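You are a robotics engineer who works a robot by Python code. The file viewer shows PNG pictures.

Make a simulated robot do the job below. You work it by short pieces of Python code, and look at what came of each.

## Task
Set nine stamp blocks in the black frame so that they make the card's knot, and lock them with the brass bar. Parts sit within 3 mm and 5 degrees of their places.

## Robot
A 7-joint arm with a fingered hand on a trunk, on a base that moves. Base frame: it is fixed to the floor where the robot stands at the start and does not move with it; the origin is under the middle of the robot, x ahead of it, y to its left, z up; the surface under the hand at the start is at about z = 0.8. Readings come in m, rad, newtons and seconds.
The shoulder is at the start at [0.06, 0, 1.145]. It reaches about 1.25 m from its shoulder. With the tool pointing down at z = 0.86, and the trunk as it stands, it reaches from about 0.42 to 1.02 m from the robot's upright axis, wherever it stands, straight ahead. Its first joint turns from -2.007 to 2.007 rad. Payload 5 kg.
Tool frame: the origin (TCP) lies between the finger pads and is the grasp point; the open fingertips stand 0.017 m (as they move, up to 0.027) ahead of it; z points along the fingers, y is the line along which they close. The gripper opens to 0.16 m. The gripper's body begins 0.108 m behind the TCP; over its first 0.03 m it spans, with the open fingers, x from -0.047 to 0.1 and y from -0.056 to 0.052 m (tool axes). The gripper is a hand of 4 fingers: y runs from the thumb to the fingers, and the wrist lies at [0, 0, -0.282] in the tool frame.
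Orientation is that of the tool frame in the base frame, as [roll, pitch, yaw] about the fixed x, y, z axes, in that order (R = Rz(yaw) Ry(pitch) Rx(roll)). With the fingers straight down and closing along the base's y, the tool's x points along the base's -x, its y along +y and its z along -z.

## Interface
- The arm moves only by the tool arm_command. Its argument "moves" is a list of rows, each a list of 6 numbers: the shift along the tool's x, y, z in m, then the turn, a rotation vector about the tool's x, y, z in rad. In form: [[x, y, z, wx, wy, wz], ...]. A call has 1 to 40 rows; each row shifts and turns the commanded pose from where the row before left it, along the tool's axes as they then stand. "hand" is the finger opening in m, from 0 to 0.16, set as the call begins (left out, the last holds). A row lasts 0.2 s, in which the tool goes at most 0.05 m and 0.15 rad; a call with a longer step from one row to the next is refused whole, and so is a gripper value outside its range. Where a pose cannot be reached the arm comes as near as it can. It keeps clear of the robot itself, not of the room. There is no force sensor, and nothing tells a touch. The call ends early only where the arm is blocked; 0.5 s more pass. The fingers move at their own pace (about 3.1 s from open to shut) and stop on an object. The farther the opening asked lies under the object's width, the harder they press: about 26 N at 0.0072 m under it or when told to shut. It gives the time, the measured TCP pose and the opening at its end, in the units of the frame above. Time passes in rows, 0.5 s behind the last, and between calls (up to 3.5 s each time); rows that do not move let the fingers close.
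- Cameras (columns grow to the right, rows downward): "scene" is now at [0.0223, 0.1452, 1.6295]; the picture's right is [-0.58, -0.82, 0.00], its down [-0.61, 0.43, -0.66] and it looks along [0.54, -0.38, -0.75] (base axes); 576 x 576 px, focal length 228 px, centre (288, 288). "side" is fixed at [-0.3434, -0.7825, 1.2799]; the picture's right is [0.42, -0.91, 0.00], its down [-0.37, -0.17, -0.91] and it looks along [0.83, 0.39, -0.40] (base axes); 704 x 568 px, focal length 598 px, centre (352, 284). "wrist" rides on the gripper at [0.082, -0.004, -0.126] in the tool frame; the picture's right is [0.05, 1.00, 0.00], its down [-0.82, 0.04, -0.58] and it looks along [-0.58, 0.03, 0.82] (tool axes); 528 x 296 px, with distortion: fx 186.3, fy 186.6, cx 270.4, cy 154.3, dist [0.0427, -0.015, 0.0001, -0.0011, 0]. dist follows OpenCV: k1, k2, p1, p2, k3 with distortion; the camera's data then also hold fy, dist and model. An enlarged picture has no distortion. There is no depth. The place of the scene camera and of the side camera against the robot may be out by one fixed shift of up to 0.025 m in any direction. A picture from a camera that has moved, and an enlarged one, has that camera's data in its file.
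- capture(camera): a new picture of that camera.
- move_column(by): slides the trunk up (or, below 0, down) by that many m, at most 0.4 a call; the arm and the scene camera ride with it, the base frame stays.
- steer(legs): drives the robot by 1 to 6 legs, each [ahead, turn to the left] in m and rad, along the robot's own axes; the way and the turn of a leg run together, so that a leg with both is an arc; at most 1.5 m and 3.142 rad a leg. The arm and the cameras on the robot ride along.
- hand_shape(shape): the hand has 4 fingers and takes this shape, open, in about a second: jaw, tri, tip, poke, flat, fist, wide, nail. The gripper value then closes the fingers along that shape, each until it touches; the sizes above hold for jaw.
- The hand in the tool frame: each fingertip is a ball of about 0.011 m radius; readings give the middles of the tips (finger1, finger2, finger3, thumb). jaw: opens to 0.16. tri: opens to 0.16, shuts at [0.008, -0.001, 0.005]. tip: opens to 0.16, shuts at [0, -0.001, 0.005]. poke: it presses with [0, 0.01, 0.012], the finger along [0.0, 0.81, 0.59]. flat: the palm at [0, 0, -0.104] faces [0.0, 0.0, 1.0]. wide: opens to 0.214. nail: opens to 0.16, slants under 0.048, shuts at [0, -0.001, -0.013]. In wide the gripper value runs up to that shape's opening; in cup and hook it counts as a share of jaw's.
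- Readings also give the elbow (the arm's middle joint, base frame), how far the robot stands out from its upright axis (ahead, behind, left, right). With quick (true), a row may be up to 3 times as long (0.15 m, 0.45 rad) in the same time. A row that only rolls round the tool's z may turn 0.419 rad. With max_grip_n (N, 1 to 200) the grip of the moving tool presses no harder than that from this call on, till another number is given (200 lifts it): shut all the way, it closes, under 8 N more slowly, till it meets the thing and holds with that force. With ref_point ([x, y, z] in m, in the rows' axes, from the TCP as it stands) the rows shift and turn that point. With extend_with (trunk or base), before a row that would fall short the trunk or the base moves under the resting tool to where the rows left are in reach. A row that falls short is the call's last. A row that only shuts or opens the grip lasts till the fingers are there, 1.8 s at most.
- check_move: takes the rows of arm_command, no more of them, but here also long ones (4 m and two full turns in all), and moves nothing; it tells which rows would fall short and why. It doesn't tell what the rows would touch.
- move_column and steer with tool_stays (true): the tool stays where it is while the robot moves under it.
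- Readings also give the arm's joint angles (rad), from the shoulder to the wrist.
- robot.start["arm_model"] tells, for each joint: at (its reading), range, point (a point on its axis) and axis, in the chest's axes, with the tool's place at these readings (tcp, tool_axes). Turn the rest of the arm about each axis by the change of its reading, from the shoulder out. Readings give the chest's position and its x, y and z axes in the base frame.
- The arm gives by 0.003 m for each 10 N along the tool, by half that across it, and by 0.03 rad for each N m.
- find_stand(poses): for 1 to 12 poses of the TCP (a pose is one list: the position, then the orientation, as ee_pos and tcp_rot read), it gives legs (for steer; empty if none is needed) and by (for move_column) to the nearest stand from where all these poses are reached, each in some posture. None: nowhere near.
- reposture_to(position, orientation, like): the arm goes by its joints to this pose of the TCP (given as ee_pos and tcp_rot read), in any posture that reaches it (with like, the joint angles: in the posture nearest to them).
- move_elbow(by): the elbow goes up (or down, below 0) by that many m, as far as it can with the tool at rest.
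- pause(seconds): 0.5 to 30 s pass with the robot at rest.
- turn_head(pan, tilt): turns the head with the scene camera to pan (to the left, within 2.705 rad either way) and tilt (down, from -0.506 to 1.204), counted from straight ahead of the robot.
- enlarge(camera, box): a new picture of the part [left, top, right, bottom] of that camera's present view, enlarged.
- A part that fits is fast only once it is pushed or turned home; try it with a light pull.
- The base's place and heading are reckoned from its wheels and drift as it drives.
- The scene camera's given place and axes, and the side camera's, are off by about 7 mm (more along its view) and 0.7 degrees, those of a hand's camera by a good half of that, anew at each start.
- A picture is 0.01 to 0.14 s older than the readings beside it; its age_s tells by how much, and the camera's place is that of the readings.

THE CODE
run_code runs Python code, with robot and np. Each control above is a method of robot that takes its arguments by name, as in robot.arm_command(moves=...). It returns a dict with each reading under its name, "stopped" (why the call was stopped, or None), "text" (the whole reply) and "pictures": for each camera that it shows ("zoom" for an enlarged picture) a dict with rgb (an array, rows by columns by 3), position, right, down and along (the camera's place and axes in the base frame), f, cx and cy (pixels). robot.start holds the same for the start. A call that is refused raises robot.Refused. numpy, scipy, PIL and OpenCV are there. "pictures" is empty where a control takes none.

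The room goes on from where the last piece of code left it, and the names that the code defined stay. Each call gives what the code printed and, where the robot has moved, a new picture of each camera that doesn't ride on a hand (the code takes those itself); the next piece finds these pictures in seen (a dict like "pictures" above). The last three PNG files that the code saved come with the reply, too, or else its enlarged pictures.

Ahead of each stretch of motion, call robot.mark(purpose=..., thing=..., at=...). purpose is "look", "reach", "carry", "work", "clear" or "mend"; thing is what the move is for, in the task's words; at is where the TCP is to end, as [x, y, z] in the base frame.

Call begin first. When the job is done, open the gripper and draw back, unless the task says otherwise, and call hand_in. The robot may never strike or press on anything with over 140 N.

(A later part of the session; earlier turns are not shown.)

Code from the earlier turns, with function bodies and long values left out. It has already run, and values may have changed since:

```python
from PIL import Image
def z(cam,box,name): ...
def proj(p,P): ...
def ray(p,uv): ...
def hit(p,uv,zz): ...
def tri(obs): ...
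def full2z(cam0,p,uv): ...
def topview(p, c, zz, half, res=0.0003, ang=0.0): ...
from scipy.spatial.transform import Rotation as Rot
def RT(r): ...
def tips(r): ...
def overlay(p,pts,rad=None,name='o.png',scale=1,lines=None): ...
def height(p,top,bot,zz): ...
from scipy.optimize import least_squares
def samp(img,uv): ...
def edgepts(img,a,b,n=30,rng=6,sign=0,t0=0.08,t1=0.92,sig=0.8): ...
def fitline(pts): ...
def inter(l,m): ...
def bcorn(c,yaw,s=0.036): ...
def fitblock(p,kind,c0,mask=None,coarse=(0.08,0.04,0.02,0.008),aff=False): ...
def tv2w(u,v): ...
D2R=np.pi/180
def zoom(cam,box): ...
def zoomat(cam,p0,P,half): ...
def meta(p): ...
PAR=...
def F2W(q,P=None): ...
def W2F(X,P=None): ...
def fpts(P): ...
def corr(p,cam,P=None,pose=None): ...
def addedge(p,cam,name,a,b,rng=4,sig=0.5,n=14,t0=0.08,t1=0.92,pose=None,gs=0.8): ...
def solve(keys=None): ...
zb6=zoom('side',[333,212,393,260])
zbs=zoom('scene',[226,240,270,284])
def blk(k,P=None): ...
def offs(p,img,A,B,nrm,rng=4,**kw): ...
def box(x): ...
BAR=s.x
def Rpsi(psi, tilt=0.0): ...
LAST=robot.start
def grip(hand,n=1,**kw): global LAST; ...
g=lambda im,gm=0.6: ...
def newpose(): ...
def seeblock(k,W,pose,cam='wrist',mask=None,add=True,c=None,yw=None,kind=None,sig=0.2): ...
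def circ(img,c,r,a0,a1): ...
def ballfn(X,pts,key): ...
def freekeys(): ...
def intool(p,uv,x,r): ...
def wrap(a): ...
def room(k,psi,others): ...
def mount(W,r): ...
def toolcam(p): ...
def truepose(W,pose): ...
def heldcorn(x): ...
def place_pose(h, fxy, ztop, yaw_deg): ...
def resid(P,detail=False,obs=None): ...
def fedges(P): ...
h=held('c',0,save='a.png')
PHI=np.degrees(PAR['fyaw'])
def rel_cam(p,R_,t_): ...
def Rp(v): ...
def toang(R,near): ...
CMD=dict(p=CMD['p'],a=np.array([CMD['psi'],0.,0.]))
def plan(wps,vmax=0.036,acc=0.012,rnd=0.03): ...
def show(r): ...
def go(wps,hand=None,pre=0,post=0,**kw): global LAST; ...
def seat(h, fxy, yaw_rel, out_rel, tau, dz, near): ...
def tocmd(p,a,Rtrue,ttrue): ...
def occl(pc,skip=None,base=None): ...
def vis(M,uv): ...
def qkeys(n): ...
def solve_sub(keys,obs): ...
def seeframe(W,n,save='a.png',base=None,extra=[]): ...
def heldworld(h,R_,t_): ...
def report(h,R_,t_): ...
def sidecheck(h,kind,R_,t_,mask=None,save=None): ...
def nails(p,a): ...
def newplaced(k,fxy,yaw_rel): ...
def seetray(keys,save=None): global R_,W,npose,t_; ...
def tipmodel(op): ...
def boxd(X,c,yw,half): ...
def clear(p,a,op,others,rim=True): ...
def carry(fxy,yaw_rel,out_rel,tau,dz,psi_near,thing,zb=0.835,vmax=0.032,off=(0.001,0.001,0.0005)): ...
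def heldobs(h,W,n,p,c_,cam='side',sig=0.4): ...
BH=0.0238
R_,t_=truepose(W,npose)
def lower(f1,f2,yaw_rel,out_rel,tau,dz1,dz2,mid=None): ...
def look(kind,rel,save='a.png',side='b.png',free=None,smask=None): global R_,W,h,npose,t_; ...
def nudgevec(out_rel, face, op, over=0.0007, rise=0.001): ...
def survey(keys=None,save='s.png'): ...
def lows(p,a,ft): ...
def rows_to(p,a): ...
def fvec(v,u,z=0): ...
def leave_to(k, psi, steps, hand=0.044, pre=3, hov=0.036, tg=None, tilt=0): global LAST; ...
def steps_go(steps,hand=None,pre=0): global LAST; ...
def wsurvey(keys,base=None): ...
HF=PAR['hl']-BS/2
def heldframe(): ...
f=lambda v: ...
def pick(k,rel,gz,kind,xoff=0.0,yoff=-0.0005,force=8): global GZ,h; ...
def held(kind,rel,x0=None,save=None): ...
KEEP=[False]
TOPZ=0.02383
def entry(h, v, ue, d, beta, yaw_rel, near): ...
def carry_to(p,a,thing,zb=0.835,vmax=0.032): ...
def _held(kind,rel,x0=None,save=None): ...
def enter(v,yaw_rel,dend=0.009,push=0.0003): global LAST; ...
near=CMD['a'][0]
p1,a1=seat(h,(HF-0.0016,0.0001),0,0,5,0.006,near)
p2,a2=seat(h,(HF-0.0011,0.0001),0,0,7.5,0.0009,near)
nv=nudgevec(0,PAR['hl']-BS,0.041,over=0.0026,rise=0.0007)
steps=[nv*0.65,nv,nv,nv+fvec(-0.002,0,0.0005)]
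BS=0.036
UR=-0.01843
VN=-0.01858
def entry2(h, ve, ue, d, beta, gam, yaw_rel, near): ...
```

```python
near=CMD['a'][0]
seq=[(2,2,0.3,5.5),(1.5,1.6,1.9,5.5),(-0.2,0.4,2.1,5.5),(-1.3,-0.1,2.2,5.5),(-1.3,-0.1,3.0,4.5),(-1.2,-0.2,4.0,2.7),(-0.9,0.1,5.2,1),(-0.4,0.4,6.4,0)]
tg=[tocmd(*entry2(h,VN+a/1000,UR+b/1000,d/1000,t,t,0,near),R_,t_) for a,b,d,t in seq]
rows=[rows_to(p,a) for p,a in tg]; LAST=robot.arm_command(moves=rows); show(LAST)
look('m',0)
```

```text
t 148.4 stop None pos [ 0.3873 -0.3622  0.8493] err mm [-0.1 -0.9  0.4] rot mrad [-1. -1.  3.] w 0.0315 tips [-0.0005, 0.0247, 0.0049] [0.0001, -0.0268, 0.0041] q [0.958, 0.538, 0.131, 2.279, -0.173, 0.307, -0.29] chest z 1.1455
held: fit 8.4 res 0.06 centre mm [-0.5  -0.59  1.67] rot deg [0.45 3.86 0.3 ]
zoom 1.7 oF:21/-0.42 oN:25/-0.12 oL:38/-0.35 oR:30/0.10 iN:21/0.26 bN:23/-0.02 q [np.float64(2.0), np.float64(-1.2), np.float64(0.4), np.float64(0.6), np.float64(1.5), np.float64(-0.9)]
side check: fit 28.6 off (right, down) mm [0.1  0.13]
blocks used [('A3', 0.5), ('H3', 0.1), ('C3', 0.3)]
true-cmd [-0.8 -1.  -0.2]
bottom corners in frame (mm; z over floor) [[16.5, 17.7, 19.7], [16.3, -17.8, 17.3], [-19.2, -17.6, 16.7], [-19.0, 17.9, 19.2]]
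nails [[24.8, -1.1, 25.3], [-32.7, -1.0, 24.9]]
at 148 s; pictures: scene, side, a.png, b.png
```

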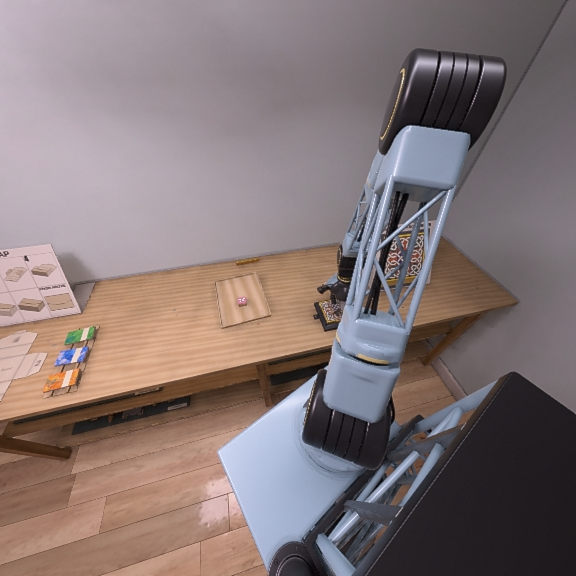

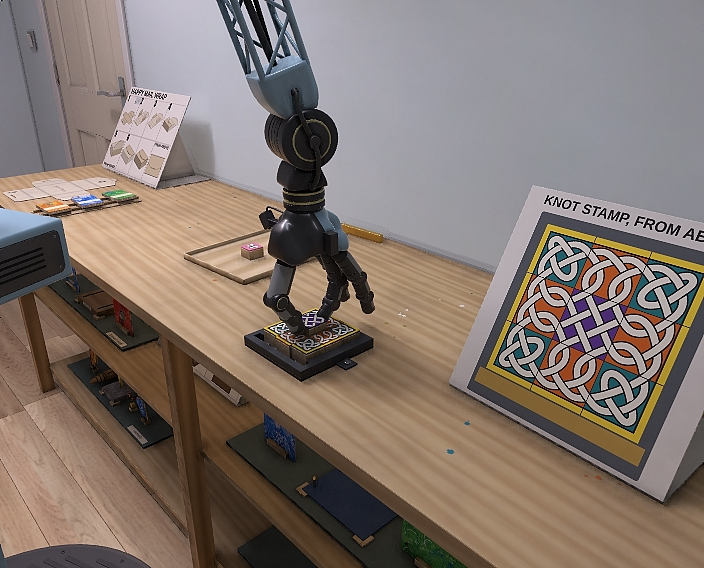

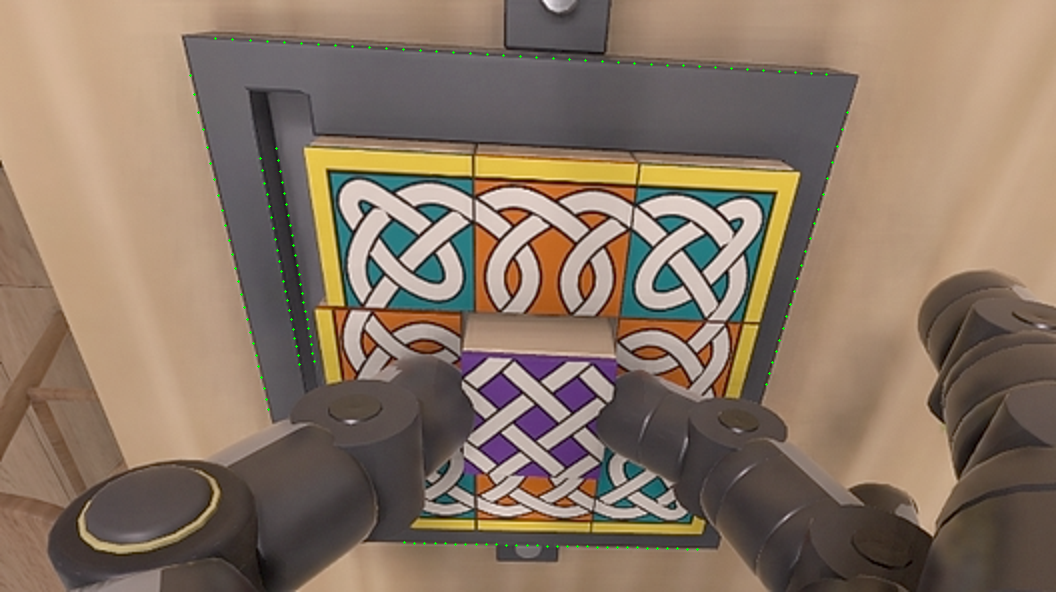

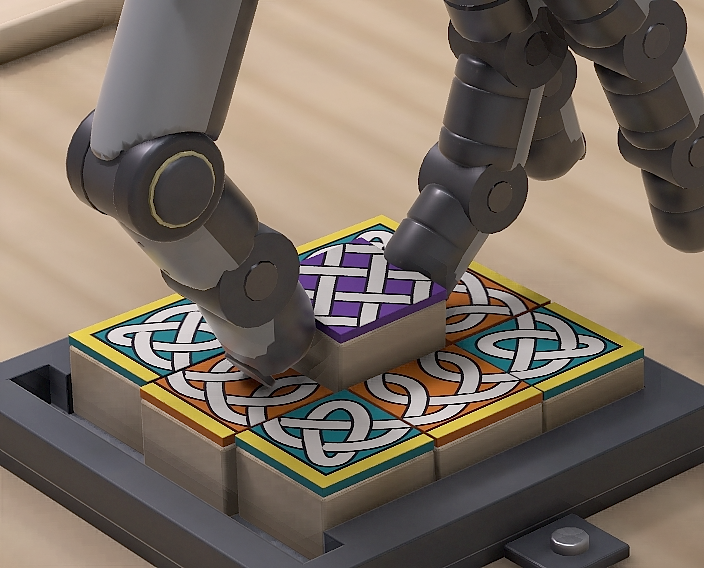

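```python
p_,a_=tocmd(*entry2(h,-0.0187,UR+0.0005,0.0063,0,0,0,near),R_,t_); print(p_-CMD['p'],a_)
r=go([(p_,a_,0.006)])
look('m',0)
```

```text
[ 0.00164165  0.00121478 -0.00069787] [-21.95525889  -3.77606134  -0.55879781]
4 rows t 149.6 stop None pos [ 0.3891 -0.3603  0.8488] err mm [ 0.1 -0.3  0.6] rot mrad [-5. -2.  5.] w 0.0316 tips [-0.0005, 0.0247, 0.0049] [0.0001, -0.0268, 0.0041] q [0.81, 0.532, 0.014, 2.29, -0.23, 0.29, -0.195] chest z 1.1455
held: fit 10.9 res 0.11 centre mm [-0.51 -0.61  1.66] rot deg [0.41 3.23 0.37]
zoom 1.7 oF:20/-0.43 oN:25/-0.15 oL:38/-0.23 oR:28/0.11 iN:22/0.23 bN:24/0.05 q [np.float64(1.8), np.float64(-1.4), np.float64(-0.6), np.float64(0.6), np.float64(2.7), np.float64(-0.7)]
side check: fit 29.3 off (right, down) mm [0.09 0.12]
blocks used [('A3', 0.4), ('C3', 0.3)]
true-cmd [-1.  -0.3  0.1]
bottom corners in frame (mm; z over floor) [[16.7, 18.1, 17.6], [16.7, -17.5, 18.0], [-18.9, -17.5, 18.0], [-18.9, 18.1, 17.5]]
nails [[25.1, 0.1, 24.5], [-32.4, -0.2, 25.0]]
at 150 s; pictures: scene, side, a.png, b.png
```

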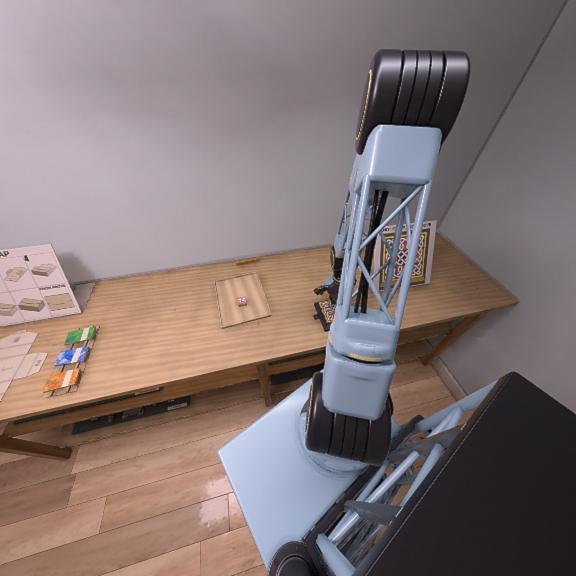

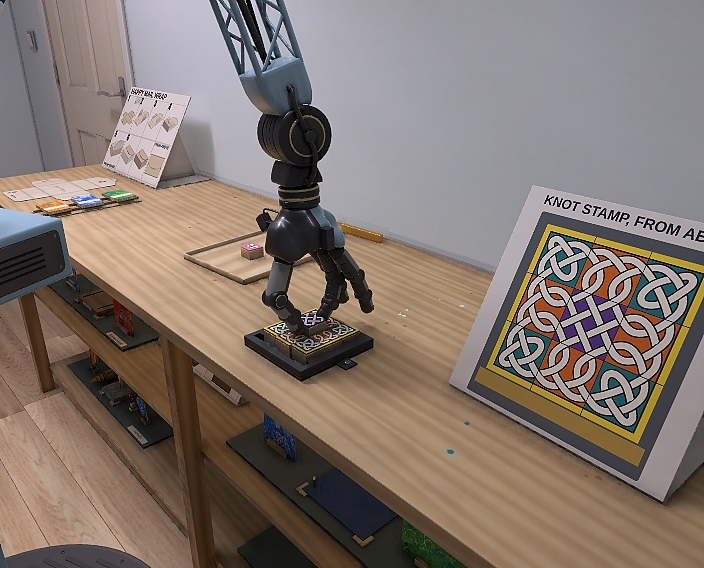

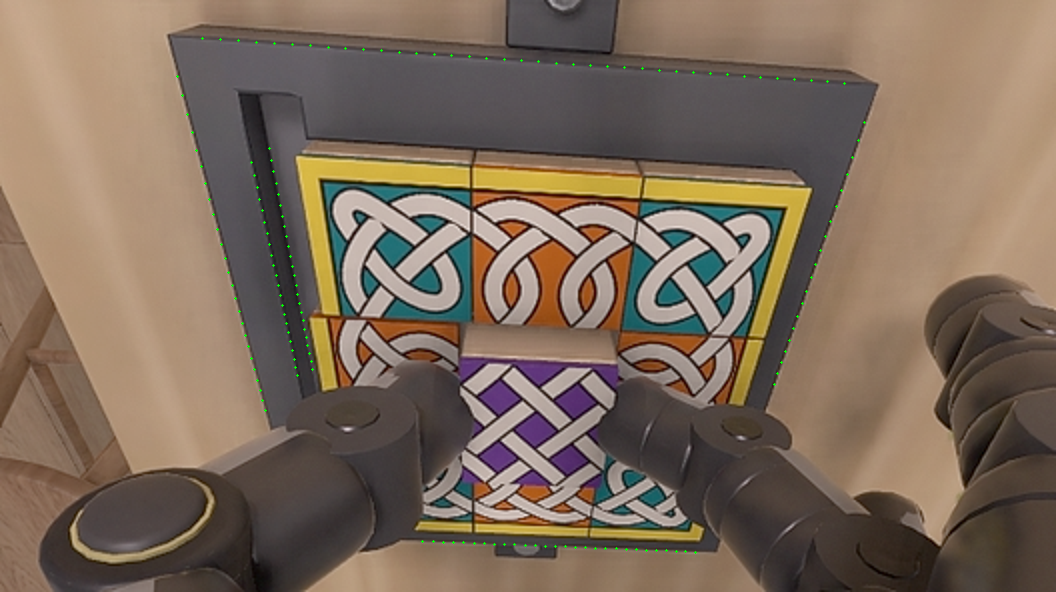

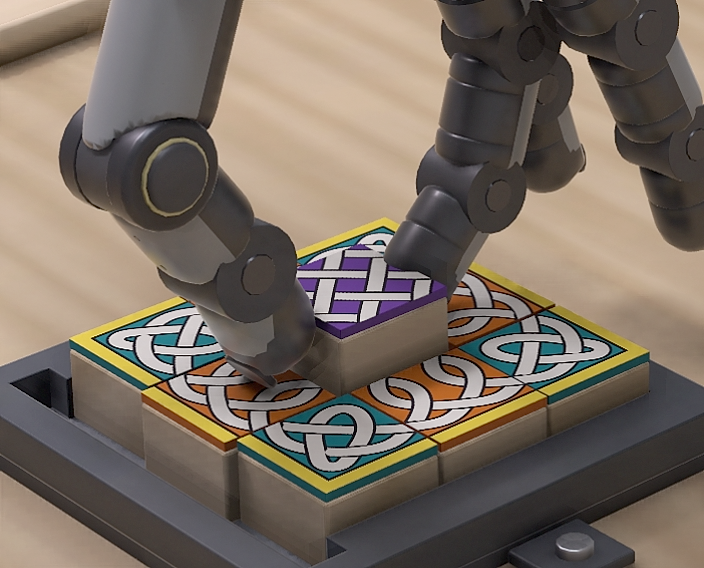

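```python
robot.mark(purpose='clear',thing='purple centre stamp block',at=[float(x) for x in CMD['p']+[0,0,0.002]])
steps_go([np.array([0,0,0.0007]),np.array([0,0,0.002])],hand=0.042); KEEP[0]=False
p=zoom('side',[244,288,378,396]); Image.fromarray(g(p['rgb'],0.8)).save('a.png')
p=zoom('wrist',[170,80,360,187]); Image.fromarray(g(p['rgb'],0.8)).resize((1056,592),Image.BICUBIC).save('b.png')
```

```text
t 151.3 stop None pos [ 0.3882 -0.3603  0.8496] err mm [-0.8 -0.3 -0.6] rot mrad [-5. -2.  3.] w 0.0433 tips [0.0003, 0.0302, 0.0057] [0.0002, -0.0344, 0.0046] q [0.812, 0.527, 0.014, 2.293, -0.229, 0.291, -0.195] chest z 1.1455
at 151 s; pictures: scene, side, a.png, b.png
```

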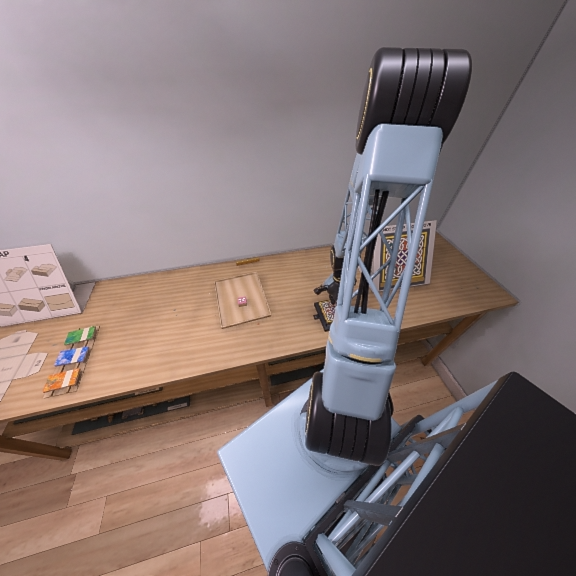

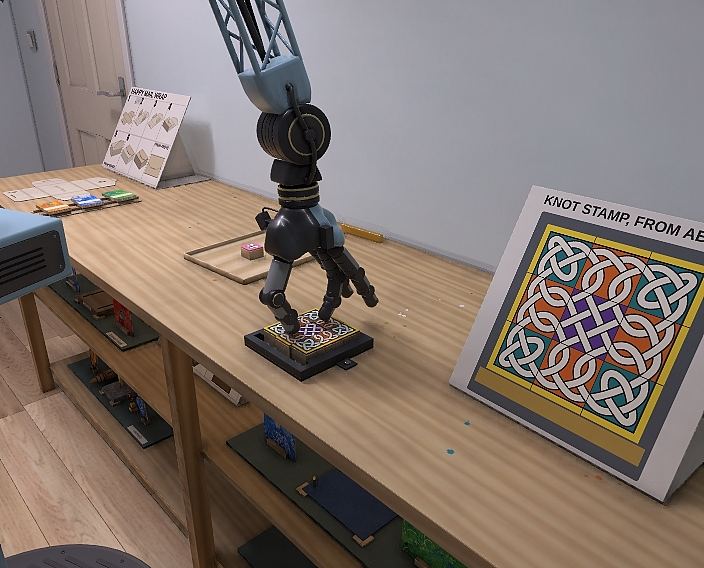

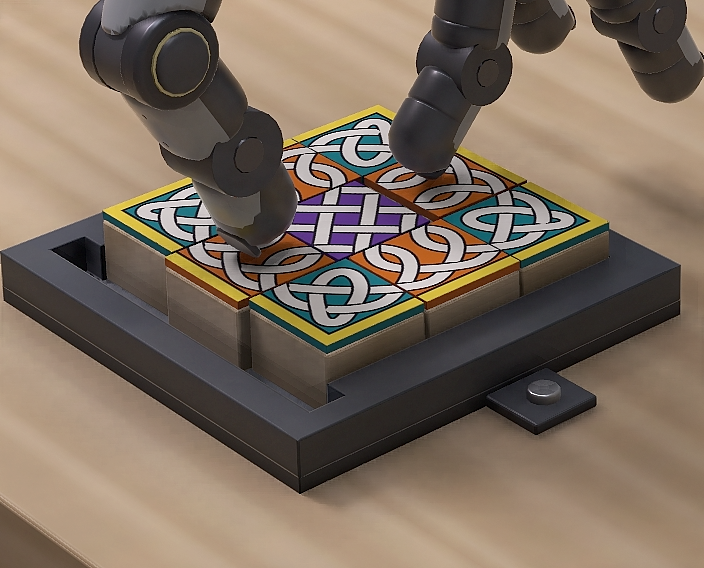

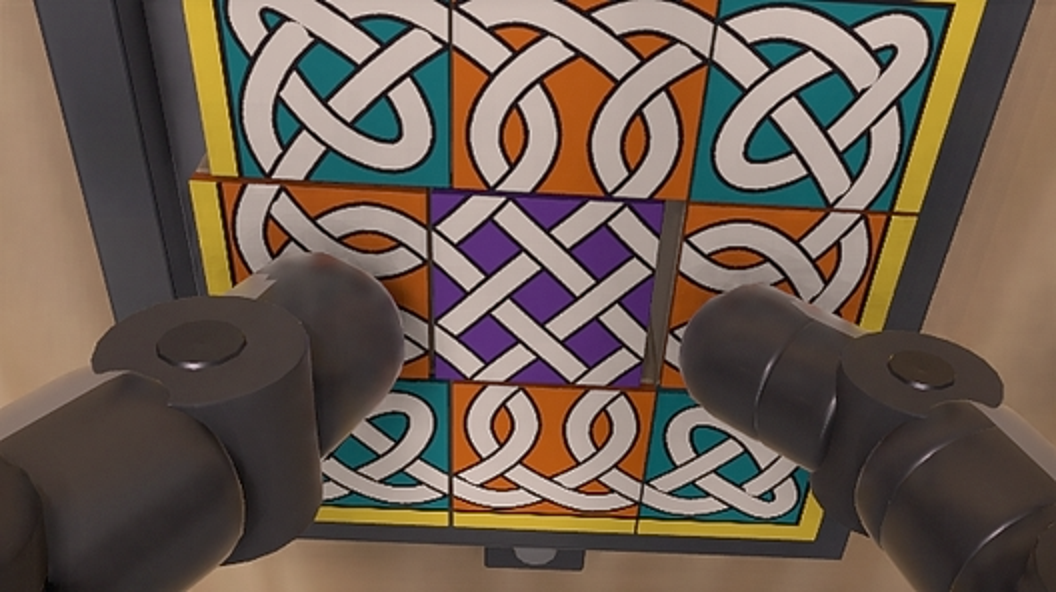

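```python
W=robot.capture(camera='wrist')['pictures']['wrist']; npose=newpose(); ex=[]
for k in('A3','H3','C3'):
    p,c_,e=seeblock(k,W,npose,add=False); ex.append(dict(cam='wrist',p=meta(p),t='blk',k=k,uv=c_,sig=0.3,pose=npose))
solve_sub(qkeys(npose),ex); R_,t_=truepose(W,npose)
pn=zoomat('wrist',{**corr(W,'wrist',pose=npose),'rgb':W['rgb']},F2W([-0.06,0.055,0]),44)
Image.fromarray(g(pn['rgb'],0.55)).resize((1056,592),Image.BICUBIC).save('a.png'); pnc=corr(pn,'wrist',pose=npose)
ps_=zoom('side',[240,322,320,386]); overlay(corr({**ps_,'rgb':g(ps_['rgb'],0.5)},'side'),[],name='b.png',scale=2,lines=[F2W(fedges(PAR)[k]) for k in('sL','sR','eL','eR')])
ph=zoom('side',[220,130,400,330]); Image.fromarray(g(ph['rgb'],0.7)).save('c.png')
print((proj(pnc,F2W(list(fpts(PAR).values())))*2).round(0))
```

```text
[[ 615.  303.]
 [ 812. 1584.]
 [ 593.  161.]
 [ 376.  146.]
 [ 821. 1644.]
 [ 685. 1638.]]
at 151 s; pictures: a.png, b.png, c.png
```

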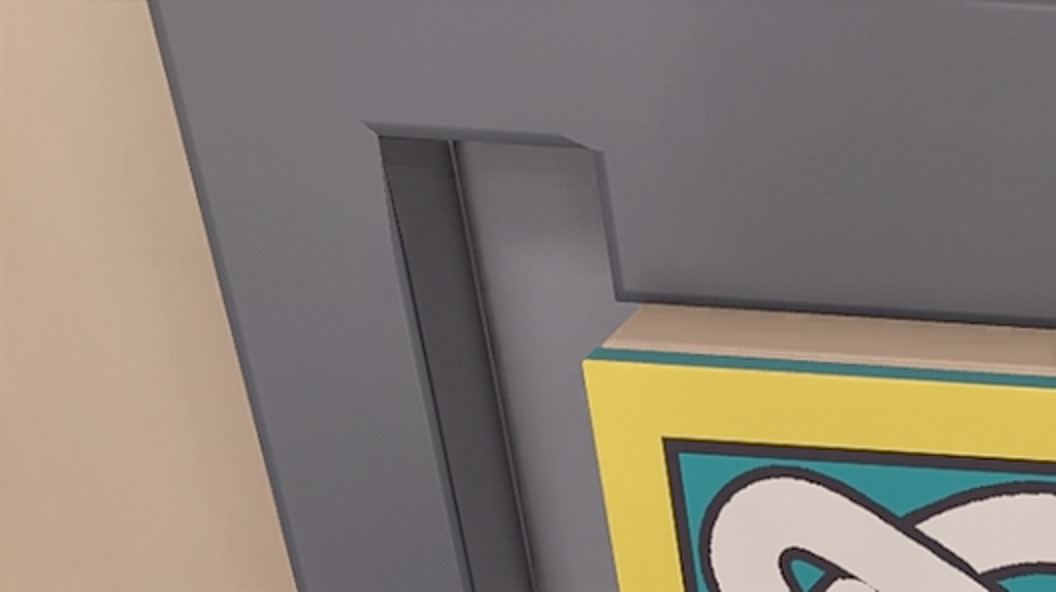

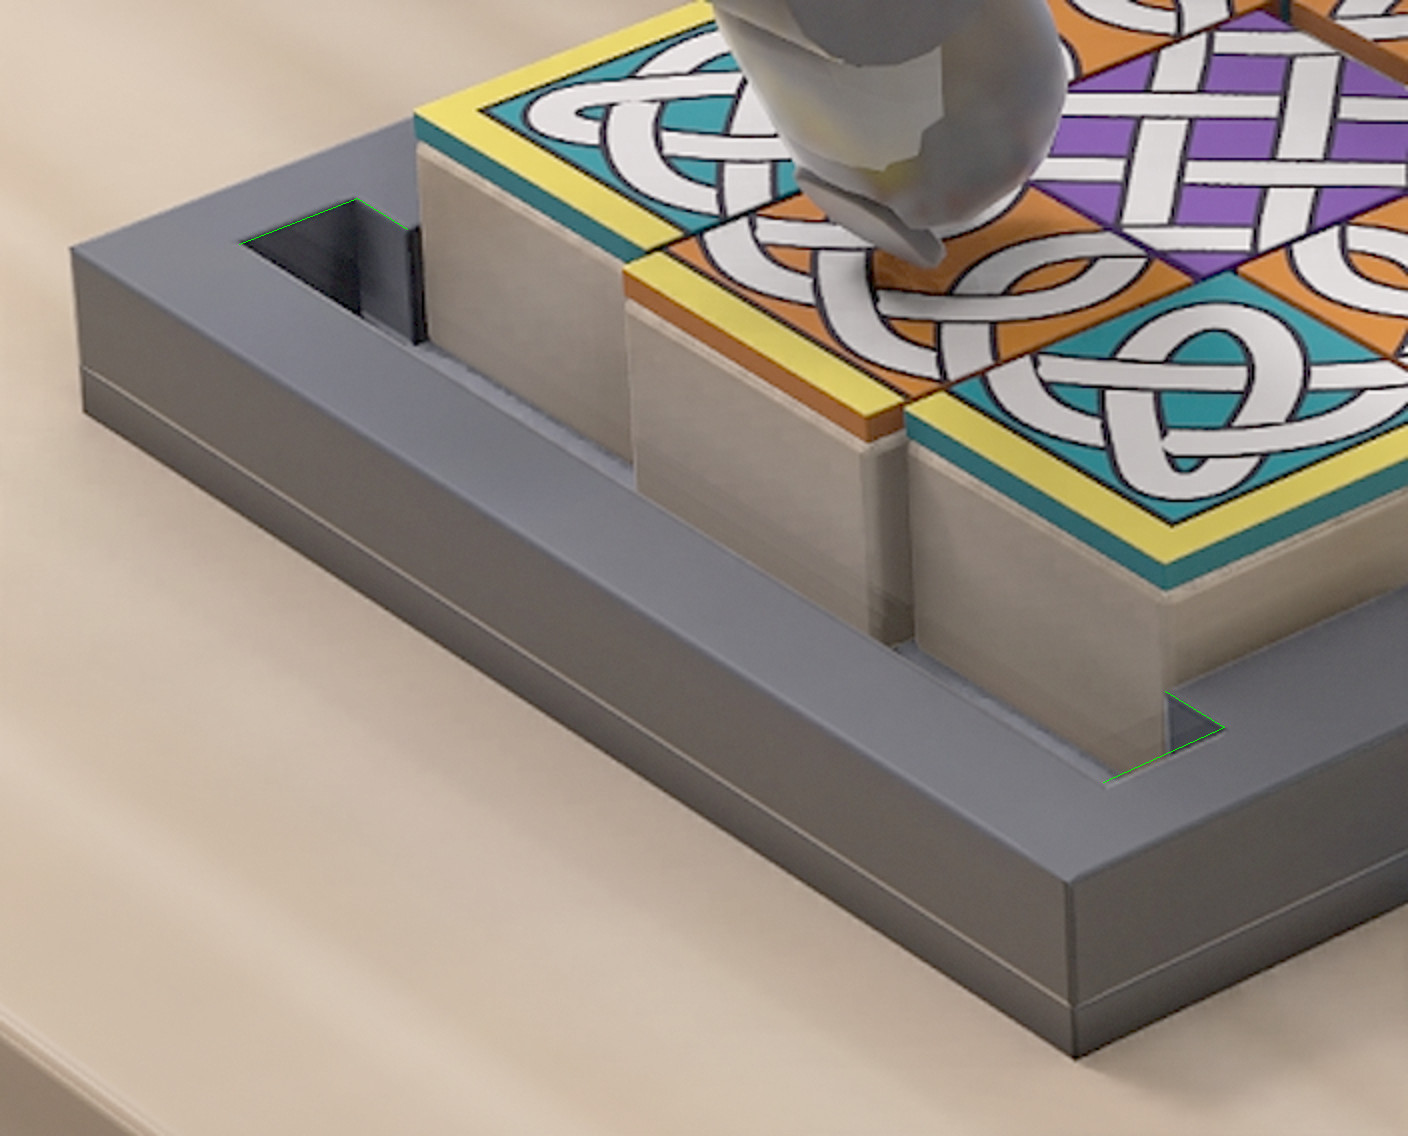

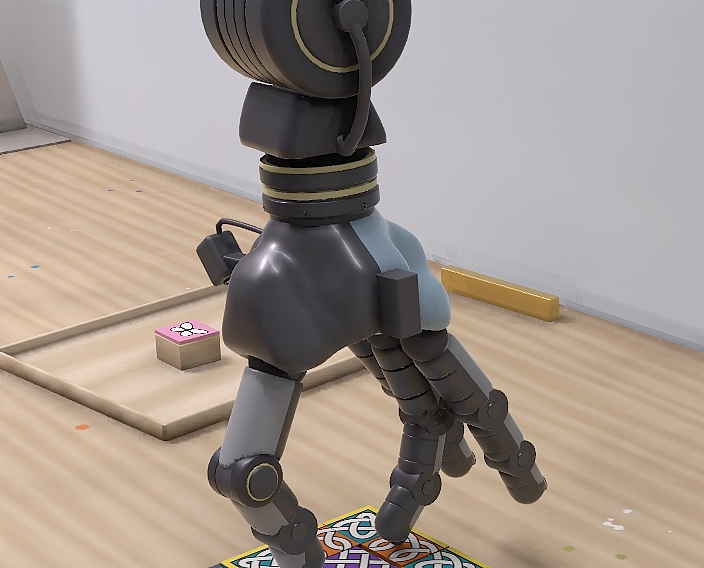

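```python
ps=rel_cam(corr(ph,'side'),R_,t_)
for uv in((401,338),(401,278)):
    d=ray(ps,np.array(uv,float)); print([((ps['position']+d*(y-ps['position'][1])/d[1])*1000).round(0) for y in(-0.008,-0.015)])
pb=corr(zb6,'side'); pbs=corr(zbs,'scene')
ob=[(pb,(-1,1,0),(98,146)),(pb,(-1,1,1),(99,236)),(pb,(1,1,0),(136,134)),(pb,(-1,-1,0),(551,278)),(pb,(1,-1,0),(586,266)),(pb,(-1,-1,1),(551,373)),(pb,(1,-1,1),(585,360)),
    (pbs,(1,1,0),(129,285)),(pbs,(-1,1,0),(132,302)),(pbs,(-1,1,1),(140,338)),(pbs,(1,-1,0),(433,225)),(pbs,(-1,-1,0),(438,240)),(pbs,(-1,-1,1),(441,275))]
s=least_squares(lambda x:np.concatenate([proj(p,box(x)(*ijk))-uv for p,ijk,uv in ob]),BAR); BAR=s.x; print(BAR.round(4))
zt_=BAR[2]-BAR[6]; E=hit(pbs,[[0,279],[576,194]],zt_); d=E[1]-E[0]; d/=np.linalg.norm(d); WN=np.array([-d[1],d[0],0]); WD=E[0]@WN; print(WN,WD,WD-BAR[:3]@WN)
pts=[(np.array(q),r_) for q,r_ in[((-0.03,0.124,-0.013),0.012),((-0.03,0.094,0.005),0.012),((-0.03,0.06,0.006),0.012),((0,-0.082,0.004),0.014),((-0.016,-0.075,-0.02),0.003),((-0.05,-0.056,-0.108),0),((-0.05,0.056,-0.1),0),((-0.08,-0.015,-0.12),0),((0,0,-0.282),0.065)]]
psb=np.degrees(BAR[3])+90
for tl in(0,-14,-17,-20):
    print(tl,[round(float(WD-(BAR[:3]+Rp([psb,tl,0]).apply(q))@WN-r_)*1000) for q,r_ in pts],Rp([psb,tl,0]).apply([0,0,-1]).round(2))
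```

```text
[array([ -64.,   -8., -126.]), array([ -73.,  -15., -130.])]
[array([ -67.,   -8., -157.]), array([ -76.,  -15., -160.])]
[ 0.9011 -0.2184  0.8197 -0.3176  0.0107  0.1245  0.0197]
[ 0.92238615 -0.38626907  0.        ] 0.9548470974077121 0.039356249952496425
0 [7, 5, 2, 19, 14, -15, -6, -42, -26] [-0. -0.  1.]
-14 [11, 5, 2, 18, 20, 13, 20, -10, 42] [-0.23  0.08  0.97]
-17 [12, 5, 2, 18, 21, 19, 25, -3, 57] [-0.28  0.09  0.96]
-20 [13, 5, 2, 18, 22, 25, 31, 4, 71] [-0.32  0.11  0.94]
at 151 s; pictures: none, as the robot has not moved
```

```python
aB=np.array([psb,-20,0]); PIN=np.array([0,-0.0005,0.005])
pB=BAR[:3]-[0,0,0.0036]-Rp(aB).apply(PIN); hovB=pB+Rp(aB).apply([0,0,-0.042]); print(pB,hovB)
p0=CMD['p'].copy(); a0=CMD['a'].copy(); top=0.882
wps=[(np.r_[p0[:2],top],a0,0.02,0.016),(np.r_[p0[:2]+0.8*(hovB-p0)[:2],top],a0+(aB-a0)*0.9,None,0.05),(hovB,aB,0.03)]
rows,_=plan(wps+[(pB,aB,0.01)],vmax=0.046,acc=0.012); print(robot.check_move(moves=rows)['text'])
aF=np.array([PHI+90,-20,0]); pF=F2W([-0.0607,0,0.012])-Rp(aF).apply(PIN)
rows2,_=plan([(pF+[0,0,0.02],aF,None),(pF,aF,None)]); print(robot.check_move(moves=rows2)['text'])
robot.mark(purpose='reach',thing='brass bar',at=[float(x) for x in pB])
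r=go(wps,hand=0.136,post=1,vmax=0.046,acc=0.012); print(r['fingertips'])
W=robot.capture(camera='wrist')['pictures']['wrist']
zbw=zoom('wrist',[170,75,380,193]); Image.fromarray(g(zbw['rgb'],0.75)).resize((1056,592),Image.BICUBIC).save('a.png')
zbs2=zoom('side',[300,150,420,260]); Image.fromarray(g(zbs2['rgb'],0.8)).save('b.png')
```

```text
[ 0.89961488 -0.21734673  0.82083485] [ 0.8859684  -0.21286093  0.86030194]
every row is in reach
fingertips at the last pose, as now bent (base frame): [[0.905, -0.106, 0.812], [0.91, -0.19, 0.815], [0.959, -0.124, 0.832], [0.889, -0.25, 0.817]]
would fall short: row 13 (row 13: joint 4 at its end (1 is at the shoulder); short by 0.007 m and 0.122 rad; the last pose is in reach with the trunk moved by 0.05 m; with extend_with the robot looks for a place from which the rows are in reach)
fingertips at the last pose, as now bent (base frame): [[0.344, -0.226, 0.825], [0.343, -0.31, 0.828], [0.396, -0.249, 0.845], [0.318, -0.369, 0.83]]
19 rows t 155.4 stop None pos [ 0.8843 -0.2136  0.8596] err mm [-1.7 -0.7 -0.7] rot mrad [6. 2. 3.] w 0.1339 tips [-0.0004, 0.0791, 0.0064] [0.0, -0.0809, 0.004] q [0.49, 0.909, 0.38, 1.52, -0.702, 0.487, -0.967] chest z 1.1461
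[[0.031, 0.1223, -0.0119], [-0.0004, 0.0791, 0.0064], [-0.0285, 0.1235, -0.0153], [0.0, -0.0809, 0.004]]
at 155 s; pictures: scene, side, a.png, b.png
```

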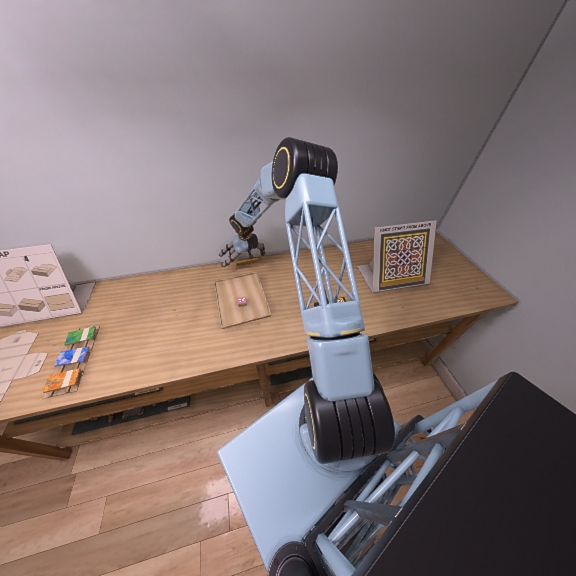

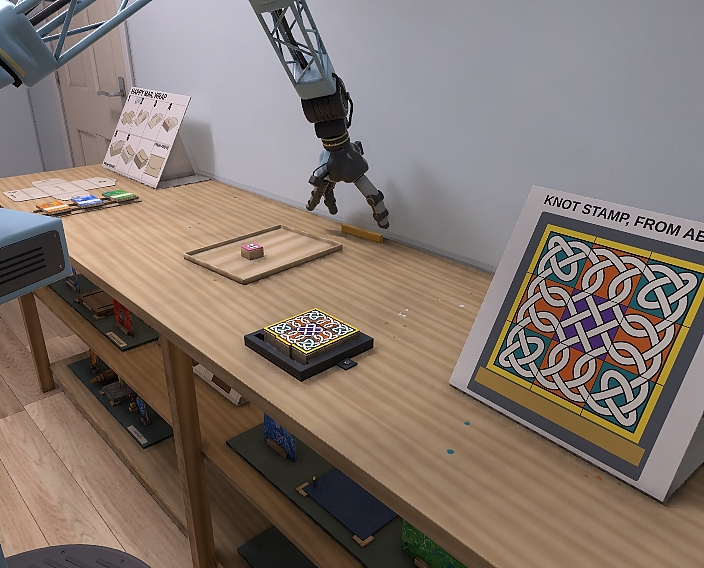

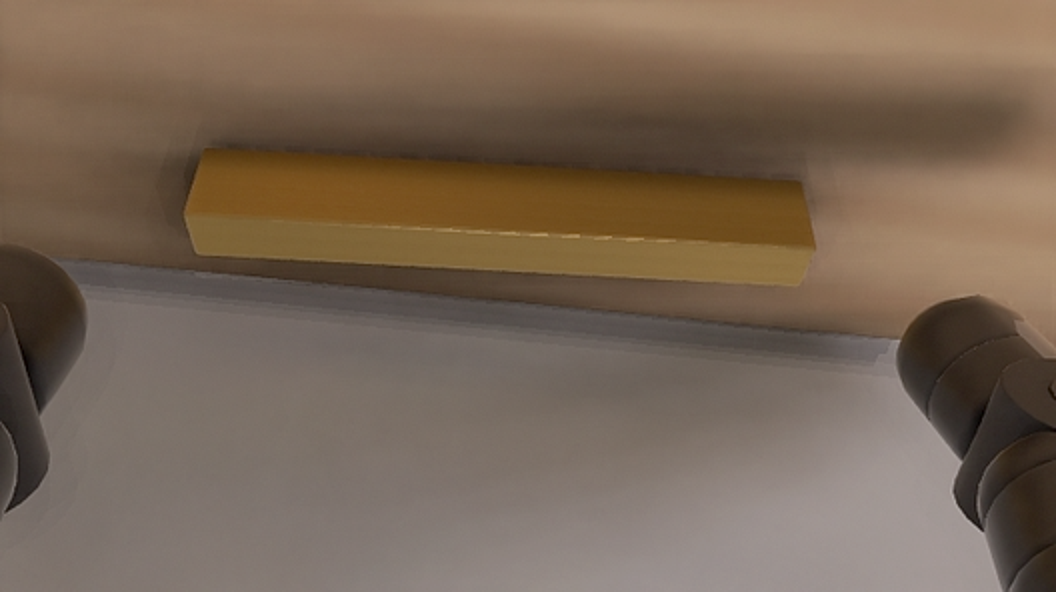

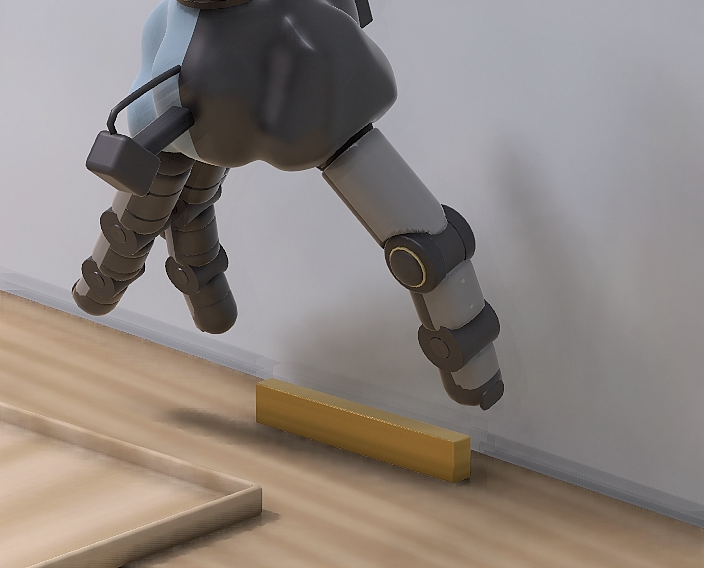

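```python
def barpts(x,dims):
    R=Rot.from_rotvec(x[3:6]); return lambda i,j,k: x[:3]+R.apply([i*dims[0]/2,j*dims[1]/2,-k*dims[2]])
# bar axes: a = far (width), b = left (length), up; origin = middle of the top
BE=dict(nb=((-1,-1,1),(-1,1,1)),nt=((-1,-1,0),(-1,1,0)),ft=((1,-1,0),(1,1,0)),rv=((-1,-1,0),(-1,-1,1)),lv=((-1,1,0),(-1,1,1)),rt=((-1,-1,0),(1,-1,0)),lt=((-1,1,0),(1,1,0)),
        frv=((1,-1,0),(1,-1,1)),rb=((-1,-1,1),(1,-1,1)))
def baredges(p,pc,x,dims,names,rng=3,tr={}):
    img=p['rgb'].astype(float); B=barpts(x,dims); out=[]
    for k in names:
        a,b=proj(pc,B(*BE[k][0])),proj(pc,B(*BE[k][1])); t0,t1=tr.get(k,(0.15,0.85) if k not in('nb','nt','ft') else (0.06,0.94))
        pts=edgepts(img,a,b,20 if k in('nb','nt','ft') else 8,rng,t0=t0,t1=t1); pts=pts[pts[:,2]>3]
        if len(pts)>=3: out.append((pc,k,pts[:,:2]))
    return out
def barres(E,x,dims):
    B=barpts(x,dims); R=[]
    for pc,k,pts in E:
        a,b=proj(pc,B(*BE[k][0])),proj(pc,B(*BE[k][1])); d=(b-a)/np.linalg.norm(b-a); R.append((pts-a)@np.array([-d[1],d[0]]))
    return R
# sizes from the wrist picture, with the bar standing on the table
pw=corr(zbw,'wrist'); cw=dict(a=((-1,-1,1),(204,148)),b=((-1,1,1),(803,181)),c=((-1,-1,0),(184,213)),d=((-1,1,0),(816,247)),e=((1,-1,0),(196,254)),f=((1,1,0),(799,287)))
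s=least_squares(lambda y:np.concatenate([proj(pw,barpts(np.r_[y[:3],0,0,y[3]],BAR[4:])(*ijk))-np.array(uv)/2 for ijk,uv in cw.values()]),BAR[:4],x_scale=1e-3); y=s.x; print(y,s.fun.round(1))
zb7=zoom('side',[325,203,400,263]); ps=corr(zb7,'side'); dims=BAR[4:].copy(); xs=np.r_[BAR[:3],0,0,BAR[3]]; xw=np.r_[y[:3],0,0,y[3]]
for it in range(2):
    Ew=baredges(zbw,pw,xw,dims,['nb','nt','ft','rv','lv','rt','lt'],2.5); Es=baredges(zb7,ps,xs,dims,['nb','nt','ft','lv','rt','lt','frv','rb','rv'],3)
    def f(v):
        return np.concatenate(barres(Ew,np.r_[v[:3]+v[7:10],0,0,v[3]+v[10]],v[4:7])+barres(Es,np.r_[v[:3],0,0,v[3]],v[4:7])+[v[7:10]/0.002,[v[10]/0.003],[(v[2]-0.8197)/0.0005]])
    s=least_squares(f,np.r_[xs[:3],xs[5],dims,xw[:3]-xs[:3],0],loss='soft_l1',f_scale=0.3,x_scale=1e-3); v=s.x; dims=v[4:7]; xs=np.r_[v[:3],0,0,v[3]]; xw=np.r_[v[:3]+v[7:10],0,0,v[3]+v[10]]
print(v.round(4)); print([(k,float(r.mean().round(2))) for (_,k,_),r in zip(Ew+Es,barres(Ew,xw,dims)+barres(Es,xs,dims))])
Ewall=hit(pw,np.array([[60,259],[897,339]])/2,xw[2]-dims[2]); print('table edge from bar middle',((Ewall-xw[:3])@WN*1000).round(1))
```

```text
[ 0.90000359 -0.21795106  0.81940911 -0.32493671] [ 0.2 -0.6 -0.8 -0.3 -0.1  1.1  0.3  1.2 -0.1 -0.6  0.5 -1. ]
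[ 9.005e-01 -2.185e-01  8.197e-01 -3.220e-01  1.150e-02  1.246e-01
  1.930e-02 -2.000e-04  3.000e-04 -5.000e-04  0.000e+00]
[('nb', 0.4), ('nt', -0.28), ('ft', -0.08), ('rv', 0.02), ('lv', 0.18), ('rt', 0.1), ('lt', 0.09), ('nb', -0.17), ('nt', -0.62), ('ft', 0.15), ('lv', -0.2), ('rt', -0.75), ('lt', -0.43), ('frv', 0.22), ('rb', 0.01), ('rv', -0.33)]
table edge from bar middle [38.6 37.5]
at 155 s; pictures: 387_zoom.png
```

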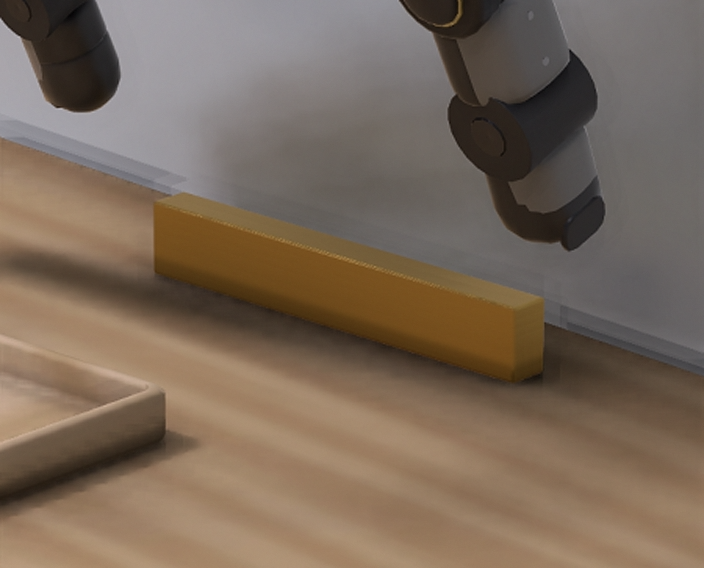

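```python
BD=dims.copy(); BX=xs.copy()
robot.mark(purpose='reach',thing='brass bar',at=[float(x) for x in pB])
r=robot.move_column(by=0.18,tool_stays=True); LAST=r; show(r); print(r['text'])
for tl in(-20,-30):
    aF=np.array([PHI+90,tl,0]); pF=F2W([-0.0607,0,0.012])-Rp(aF).apply(PIN)
    rows2,_=plan([(pB,aB,None),(pB+[0,0,0.04],aB,None),(pF+[0,0,0.02],aF,None),(pF,aF,None)]); print(robot.check_move(moves=rows2)['text'])
```

```text
t 158.7 stop None pos [ 0.8835 -0.2125  0.86  ] err mm [-2.5  0.4 -0.3] rot mrad [ 4. -2.  4.] w 0.1339 tips [-0.0004, 0.0791, 0.0064] [0.0, -0.0809, 0.004] q [0.393, 1.161, 0.232, 1.433, -0.817, 0.29, -0.829] chest z 1.3243
clock: 158.7
ee_pos: [0.8835, -0.2125, 0.86]
tcp_rot: [-3.139, 0.351, 2.82]
grip_width: 0.1339
shape: tip
fingertips: [[0.031, 0.1223, -0.0119], [-0.0004, 0.0791, 0.0064], [-0.0285, 0.1235, -0.0153], [0.0, -0.0809, 0.004]]
joint angles: [0.393, 1.161, 0.232, 1.433, -0.817, 0.29, -0.829]
elbow: [0.5015, -0.1752, 1.4837]
trunk travel left (down, up): [-0.68, 0.31]
robot x, y, heading: [-0.0001, 0.0005, 0.003]
stands out: [0.961, 0.31, 0.35, 0.35]
chest position: [0.0001, -0.0001, 1.3243]
chest axes: [[1.0, 0.0, -0.0002], [0.0, 1.0, 0.0001], [0.0002, -0.0001, 1.0]]
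head pan, tilt: [-0.614, 0.845]
every row is in reach
fingertips at the last pose, as now bent (base frame): [[0.346, -0.212, 0.835], [0.361, -0.265, 0.827], [0.398, -0.231, 0.858], [0.3, -0.412, 0.83]]
every row is in reach
fingertips at the last pose, as now bent (base frame): [[0.345, -0.211, 0.829], [0.362, -0.265, 0.827], [0.393, -0.229, 0.861], [0.299, -0.412, 0.83]]
at 159 s; pictures: scene, side
```

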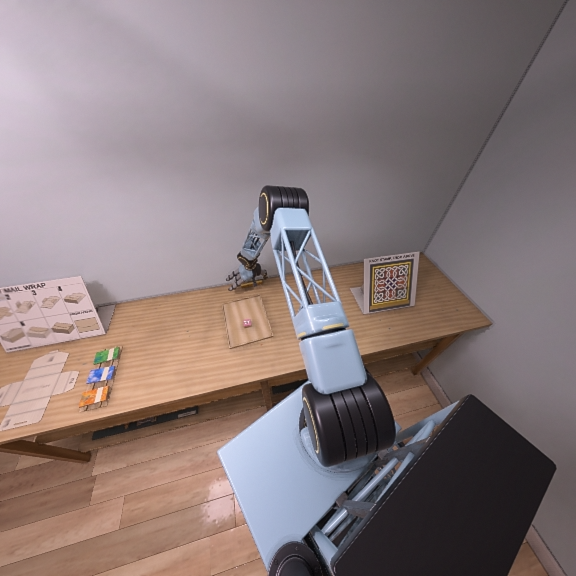

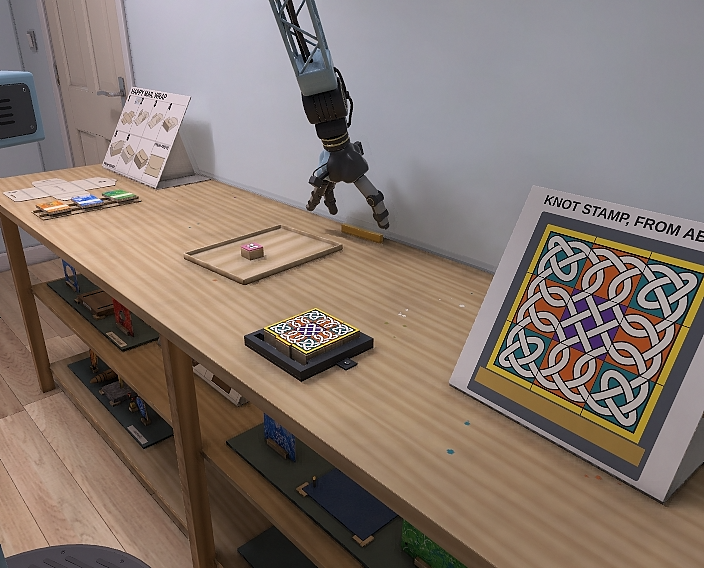

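```python
BIAS={}
def barfit(x0,upright=None,box_=[150,85,395,222],save=None,names=['nb','nt','ft','rv','lv','rt','lt'],tr={},rngs=(5,2.5,2),prior=0.003):
    p=zoom('wrist',box_); pc=toolcam(p); x=x0.copy(); R0=Rot.from_rotvec(x0[3:])
    mk=lambda v: np.r_[v[:3],(R0*Rot.from_rotvec(v[3:])).as_rotvec()]; v=np.r_[x0[:3],0,0,0]
    for rng in rngs:
        E=baredges(p,pc,mk(v),BD,names,rng,tr)
        def f(v):
            r=[(q-BIAS.get(k,0))*np.sqrt(8/len(q)) for (_,k,_),q in zip(E,barres(E,mk(v),BD))]+[(v[:3]-x0[:3])/0.02,v[3:]/(np.array([0.02,0.02,0.05]) if upright else 0.5)]
            if upright: r.append(v[3:5]/prior)
            return np.concatenate(r)
        v=least_squares(f,v,loss='soft_l1',f_scale=0.3,x_scale=[1e-3]*3+[0.01]*3).x
    x=mk(v); rs={k:float(q.mean().round(2)) for (_,k,_),q in zip(E,barres(E,x,BD))}; print('bar top mm',(x[:3]*1000).round(2),'turn deg',np.degrees(v[3:]).round(2),rs)
    if save:
        B=barpts(x,BD); overlay({**pc,'rgb':g(p['rgb'],0.75)},[],name=save,scale=2,lines=[[B(*BE[k][0]),B(*BE[k][1])] for k in names])
    return x,rs
def bar0(Rtool,ttool): return np.r_[Rtool.inv().apply(BX[:3]-ttool),(Rtool.inv()*Rot.from_rotvec(BX[3:])).as_rotvec()]
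def ends(x):
    # tips' middles in the bar's axes (mm): across, along, up from the top
    R=Rot.from_rotvec(x[3:]); q=np.array(LAST['fingertips'])[[1,3]]; q[:,0]=0; q[:,2]=[0.0059,0.004]; return (R.inv().apply(q-x[:3])*1000).round(1)
Rr,tr_=RT(LAST); xb,_=barfit(bar0(Rot.from_matrix(Rr),tr_),upright=True)
Rt_true=Rot.from_rotvec(BX[3:])*Rot.from_rotvec(xb[3:]).inv(); t_true=BX[:3]-Rt_true.apply(xb[:3]); print((t_true-CMD['p'])*1000)
aB=np.array([np.degrees(BX[5])+90,-20,0]); pB=BX[:3]-[0,0,0.0042]-Rp(aB).apply(PIN)
p_,a_=tocmd(pB,aB,Rt_true.as_matrix(),t_true); print(p_,a_)
r=go([(p_+[-0.003,0.001,0.018],a_,0.012),(p_,a_,0.007)],rnd=0.008)
xb,_=barfit(bar0(Rp(aB),pB),upright=True,save='a.png',tr=dict(rv=(0.55,0.9),lv=(0.55,0.9))); print(ends(xb))
zb7=zoom('side',[315,190,405,263]); Image.fromarray(g(zb7['rgb'],0.8)).save('b.png')
```

```text
bar top mm [-2.77  0.43 43.85] turn deg [ 0.01 -0.04 -0.12] {'nb': 0.42, 'nt': -0.35, 'ft': -0.05, 'rv': 0.05, 'lv': 0.13, 'rt': 0.09, 'lt': 0.17}
[-2.27577709 -0.36671093 -0.36975136]
[ 0.90136037 -0.21709754  0.82056374] [ 71.65588426 -19.92949012  -0.15740432]
6 rows t 160.2 stop None pos [ 0.9008 -0.2164  0.8203] err mm [-0.6  0.7 -0.3] rot mrad [5. 1. 0.] w 0.1339 tips [-0.0004, 0.0791, 0.0064] [0.0, -0.0809, 0.004] q [0.389, 1.248, 0.237, 1.337, -0.815, 0.3, -0.848] chest z 1.3243
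bar top mm [-1.04 -0.66  1.61] turn deg [-0.01 -0.03 -0.21] {'nb': 0.21, 'nt': -0.34, 'ft': 0.12, 'rv': -0.05, 'lv': -0.13, 'rt': -0.09, 'lt': 0.04}
[[  0.2  79.8  -4.4]
 [  0.1 -80.2  -2.6]]
at 160 s; pictures: scene, side, a.png, b.png
```

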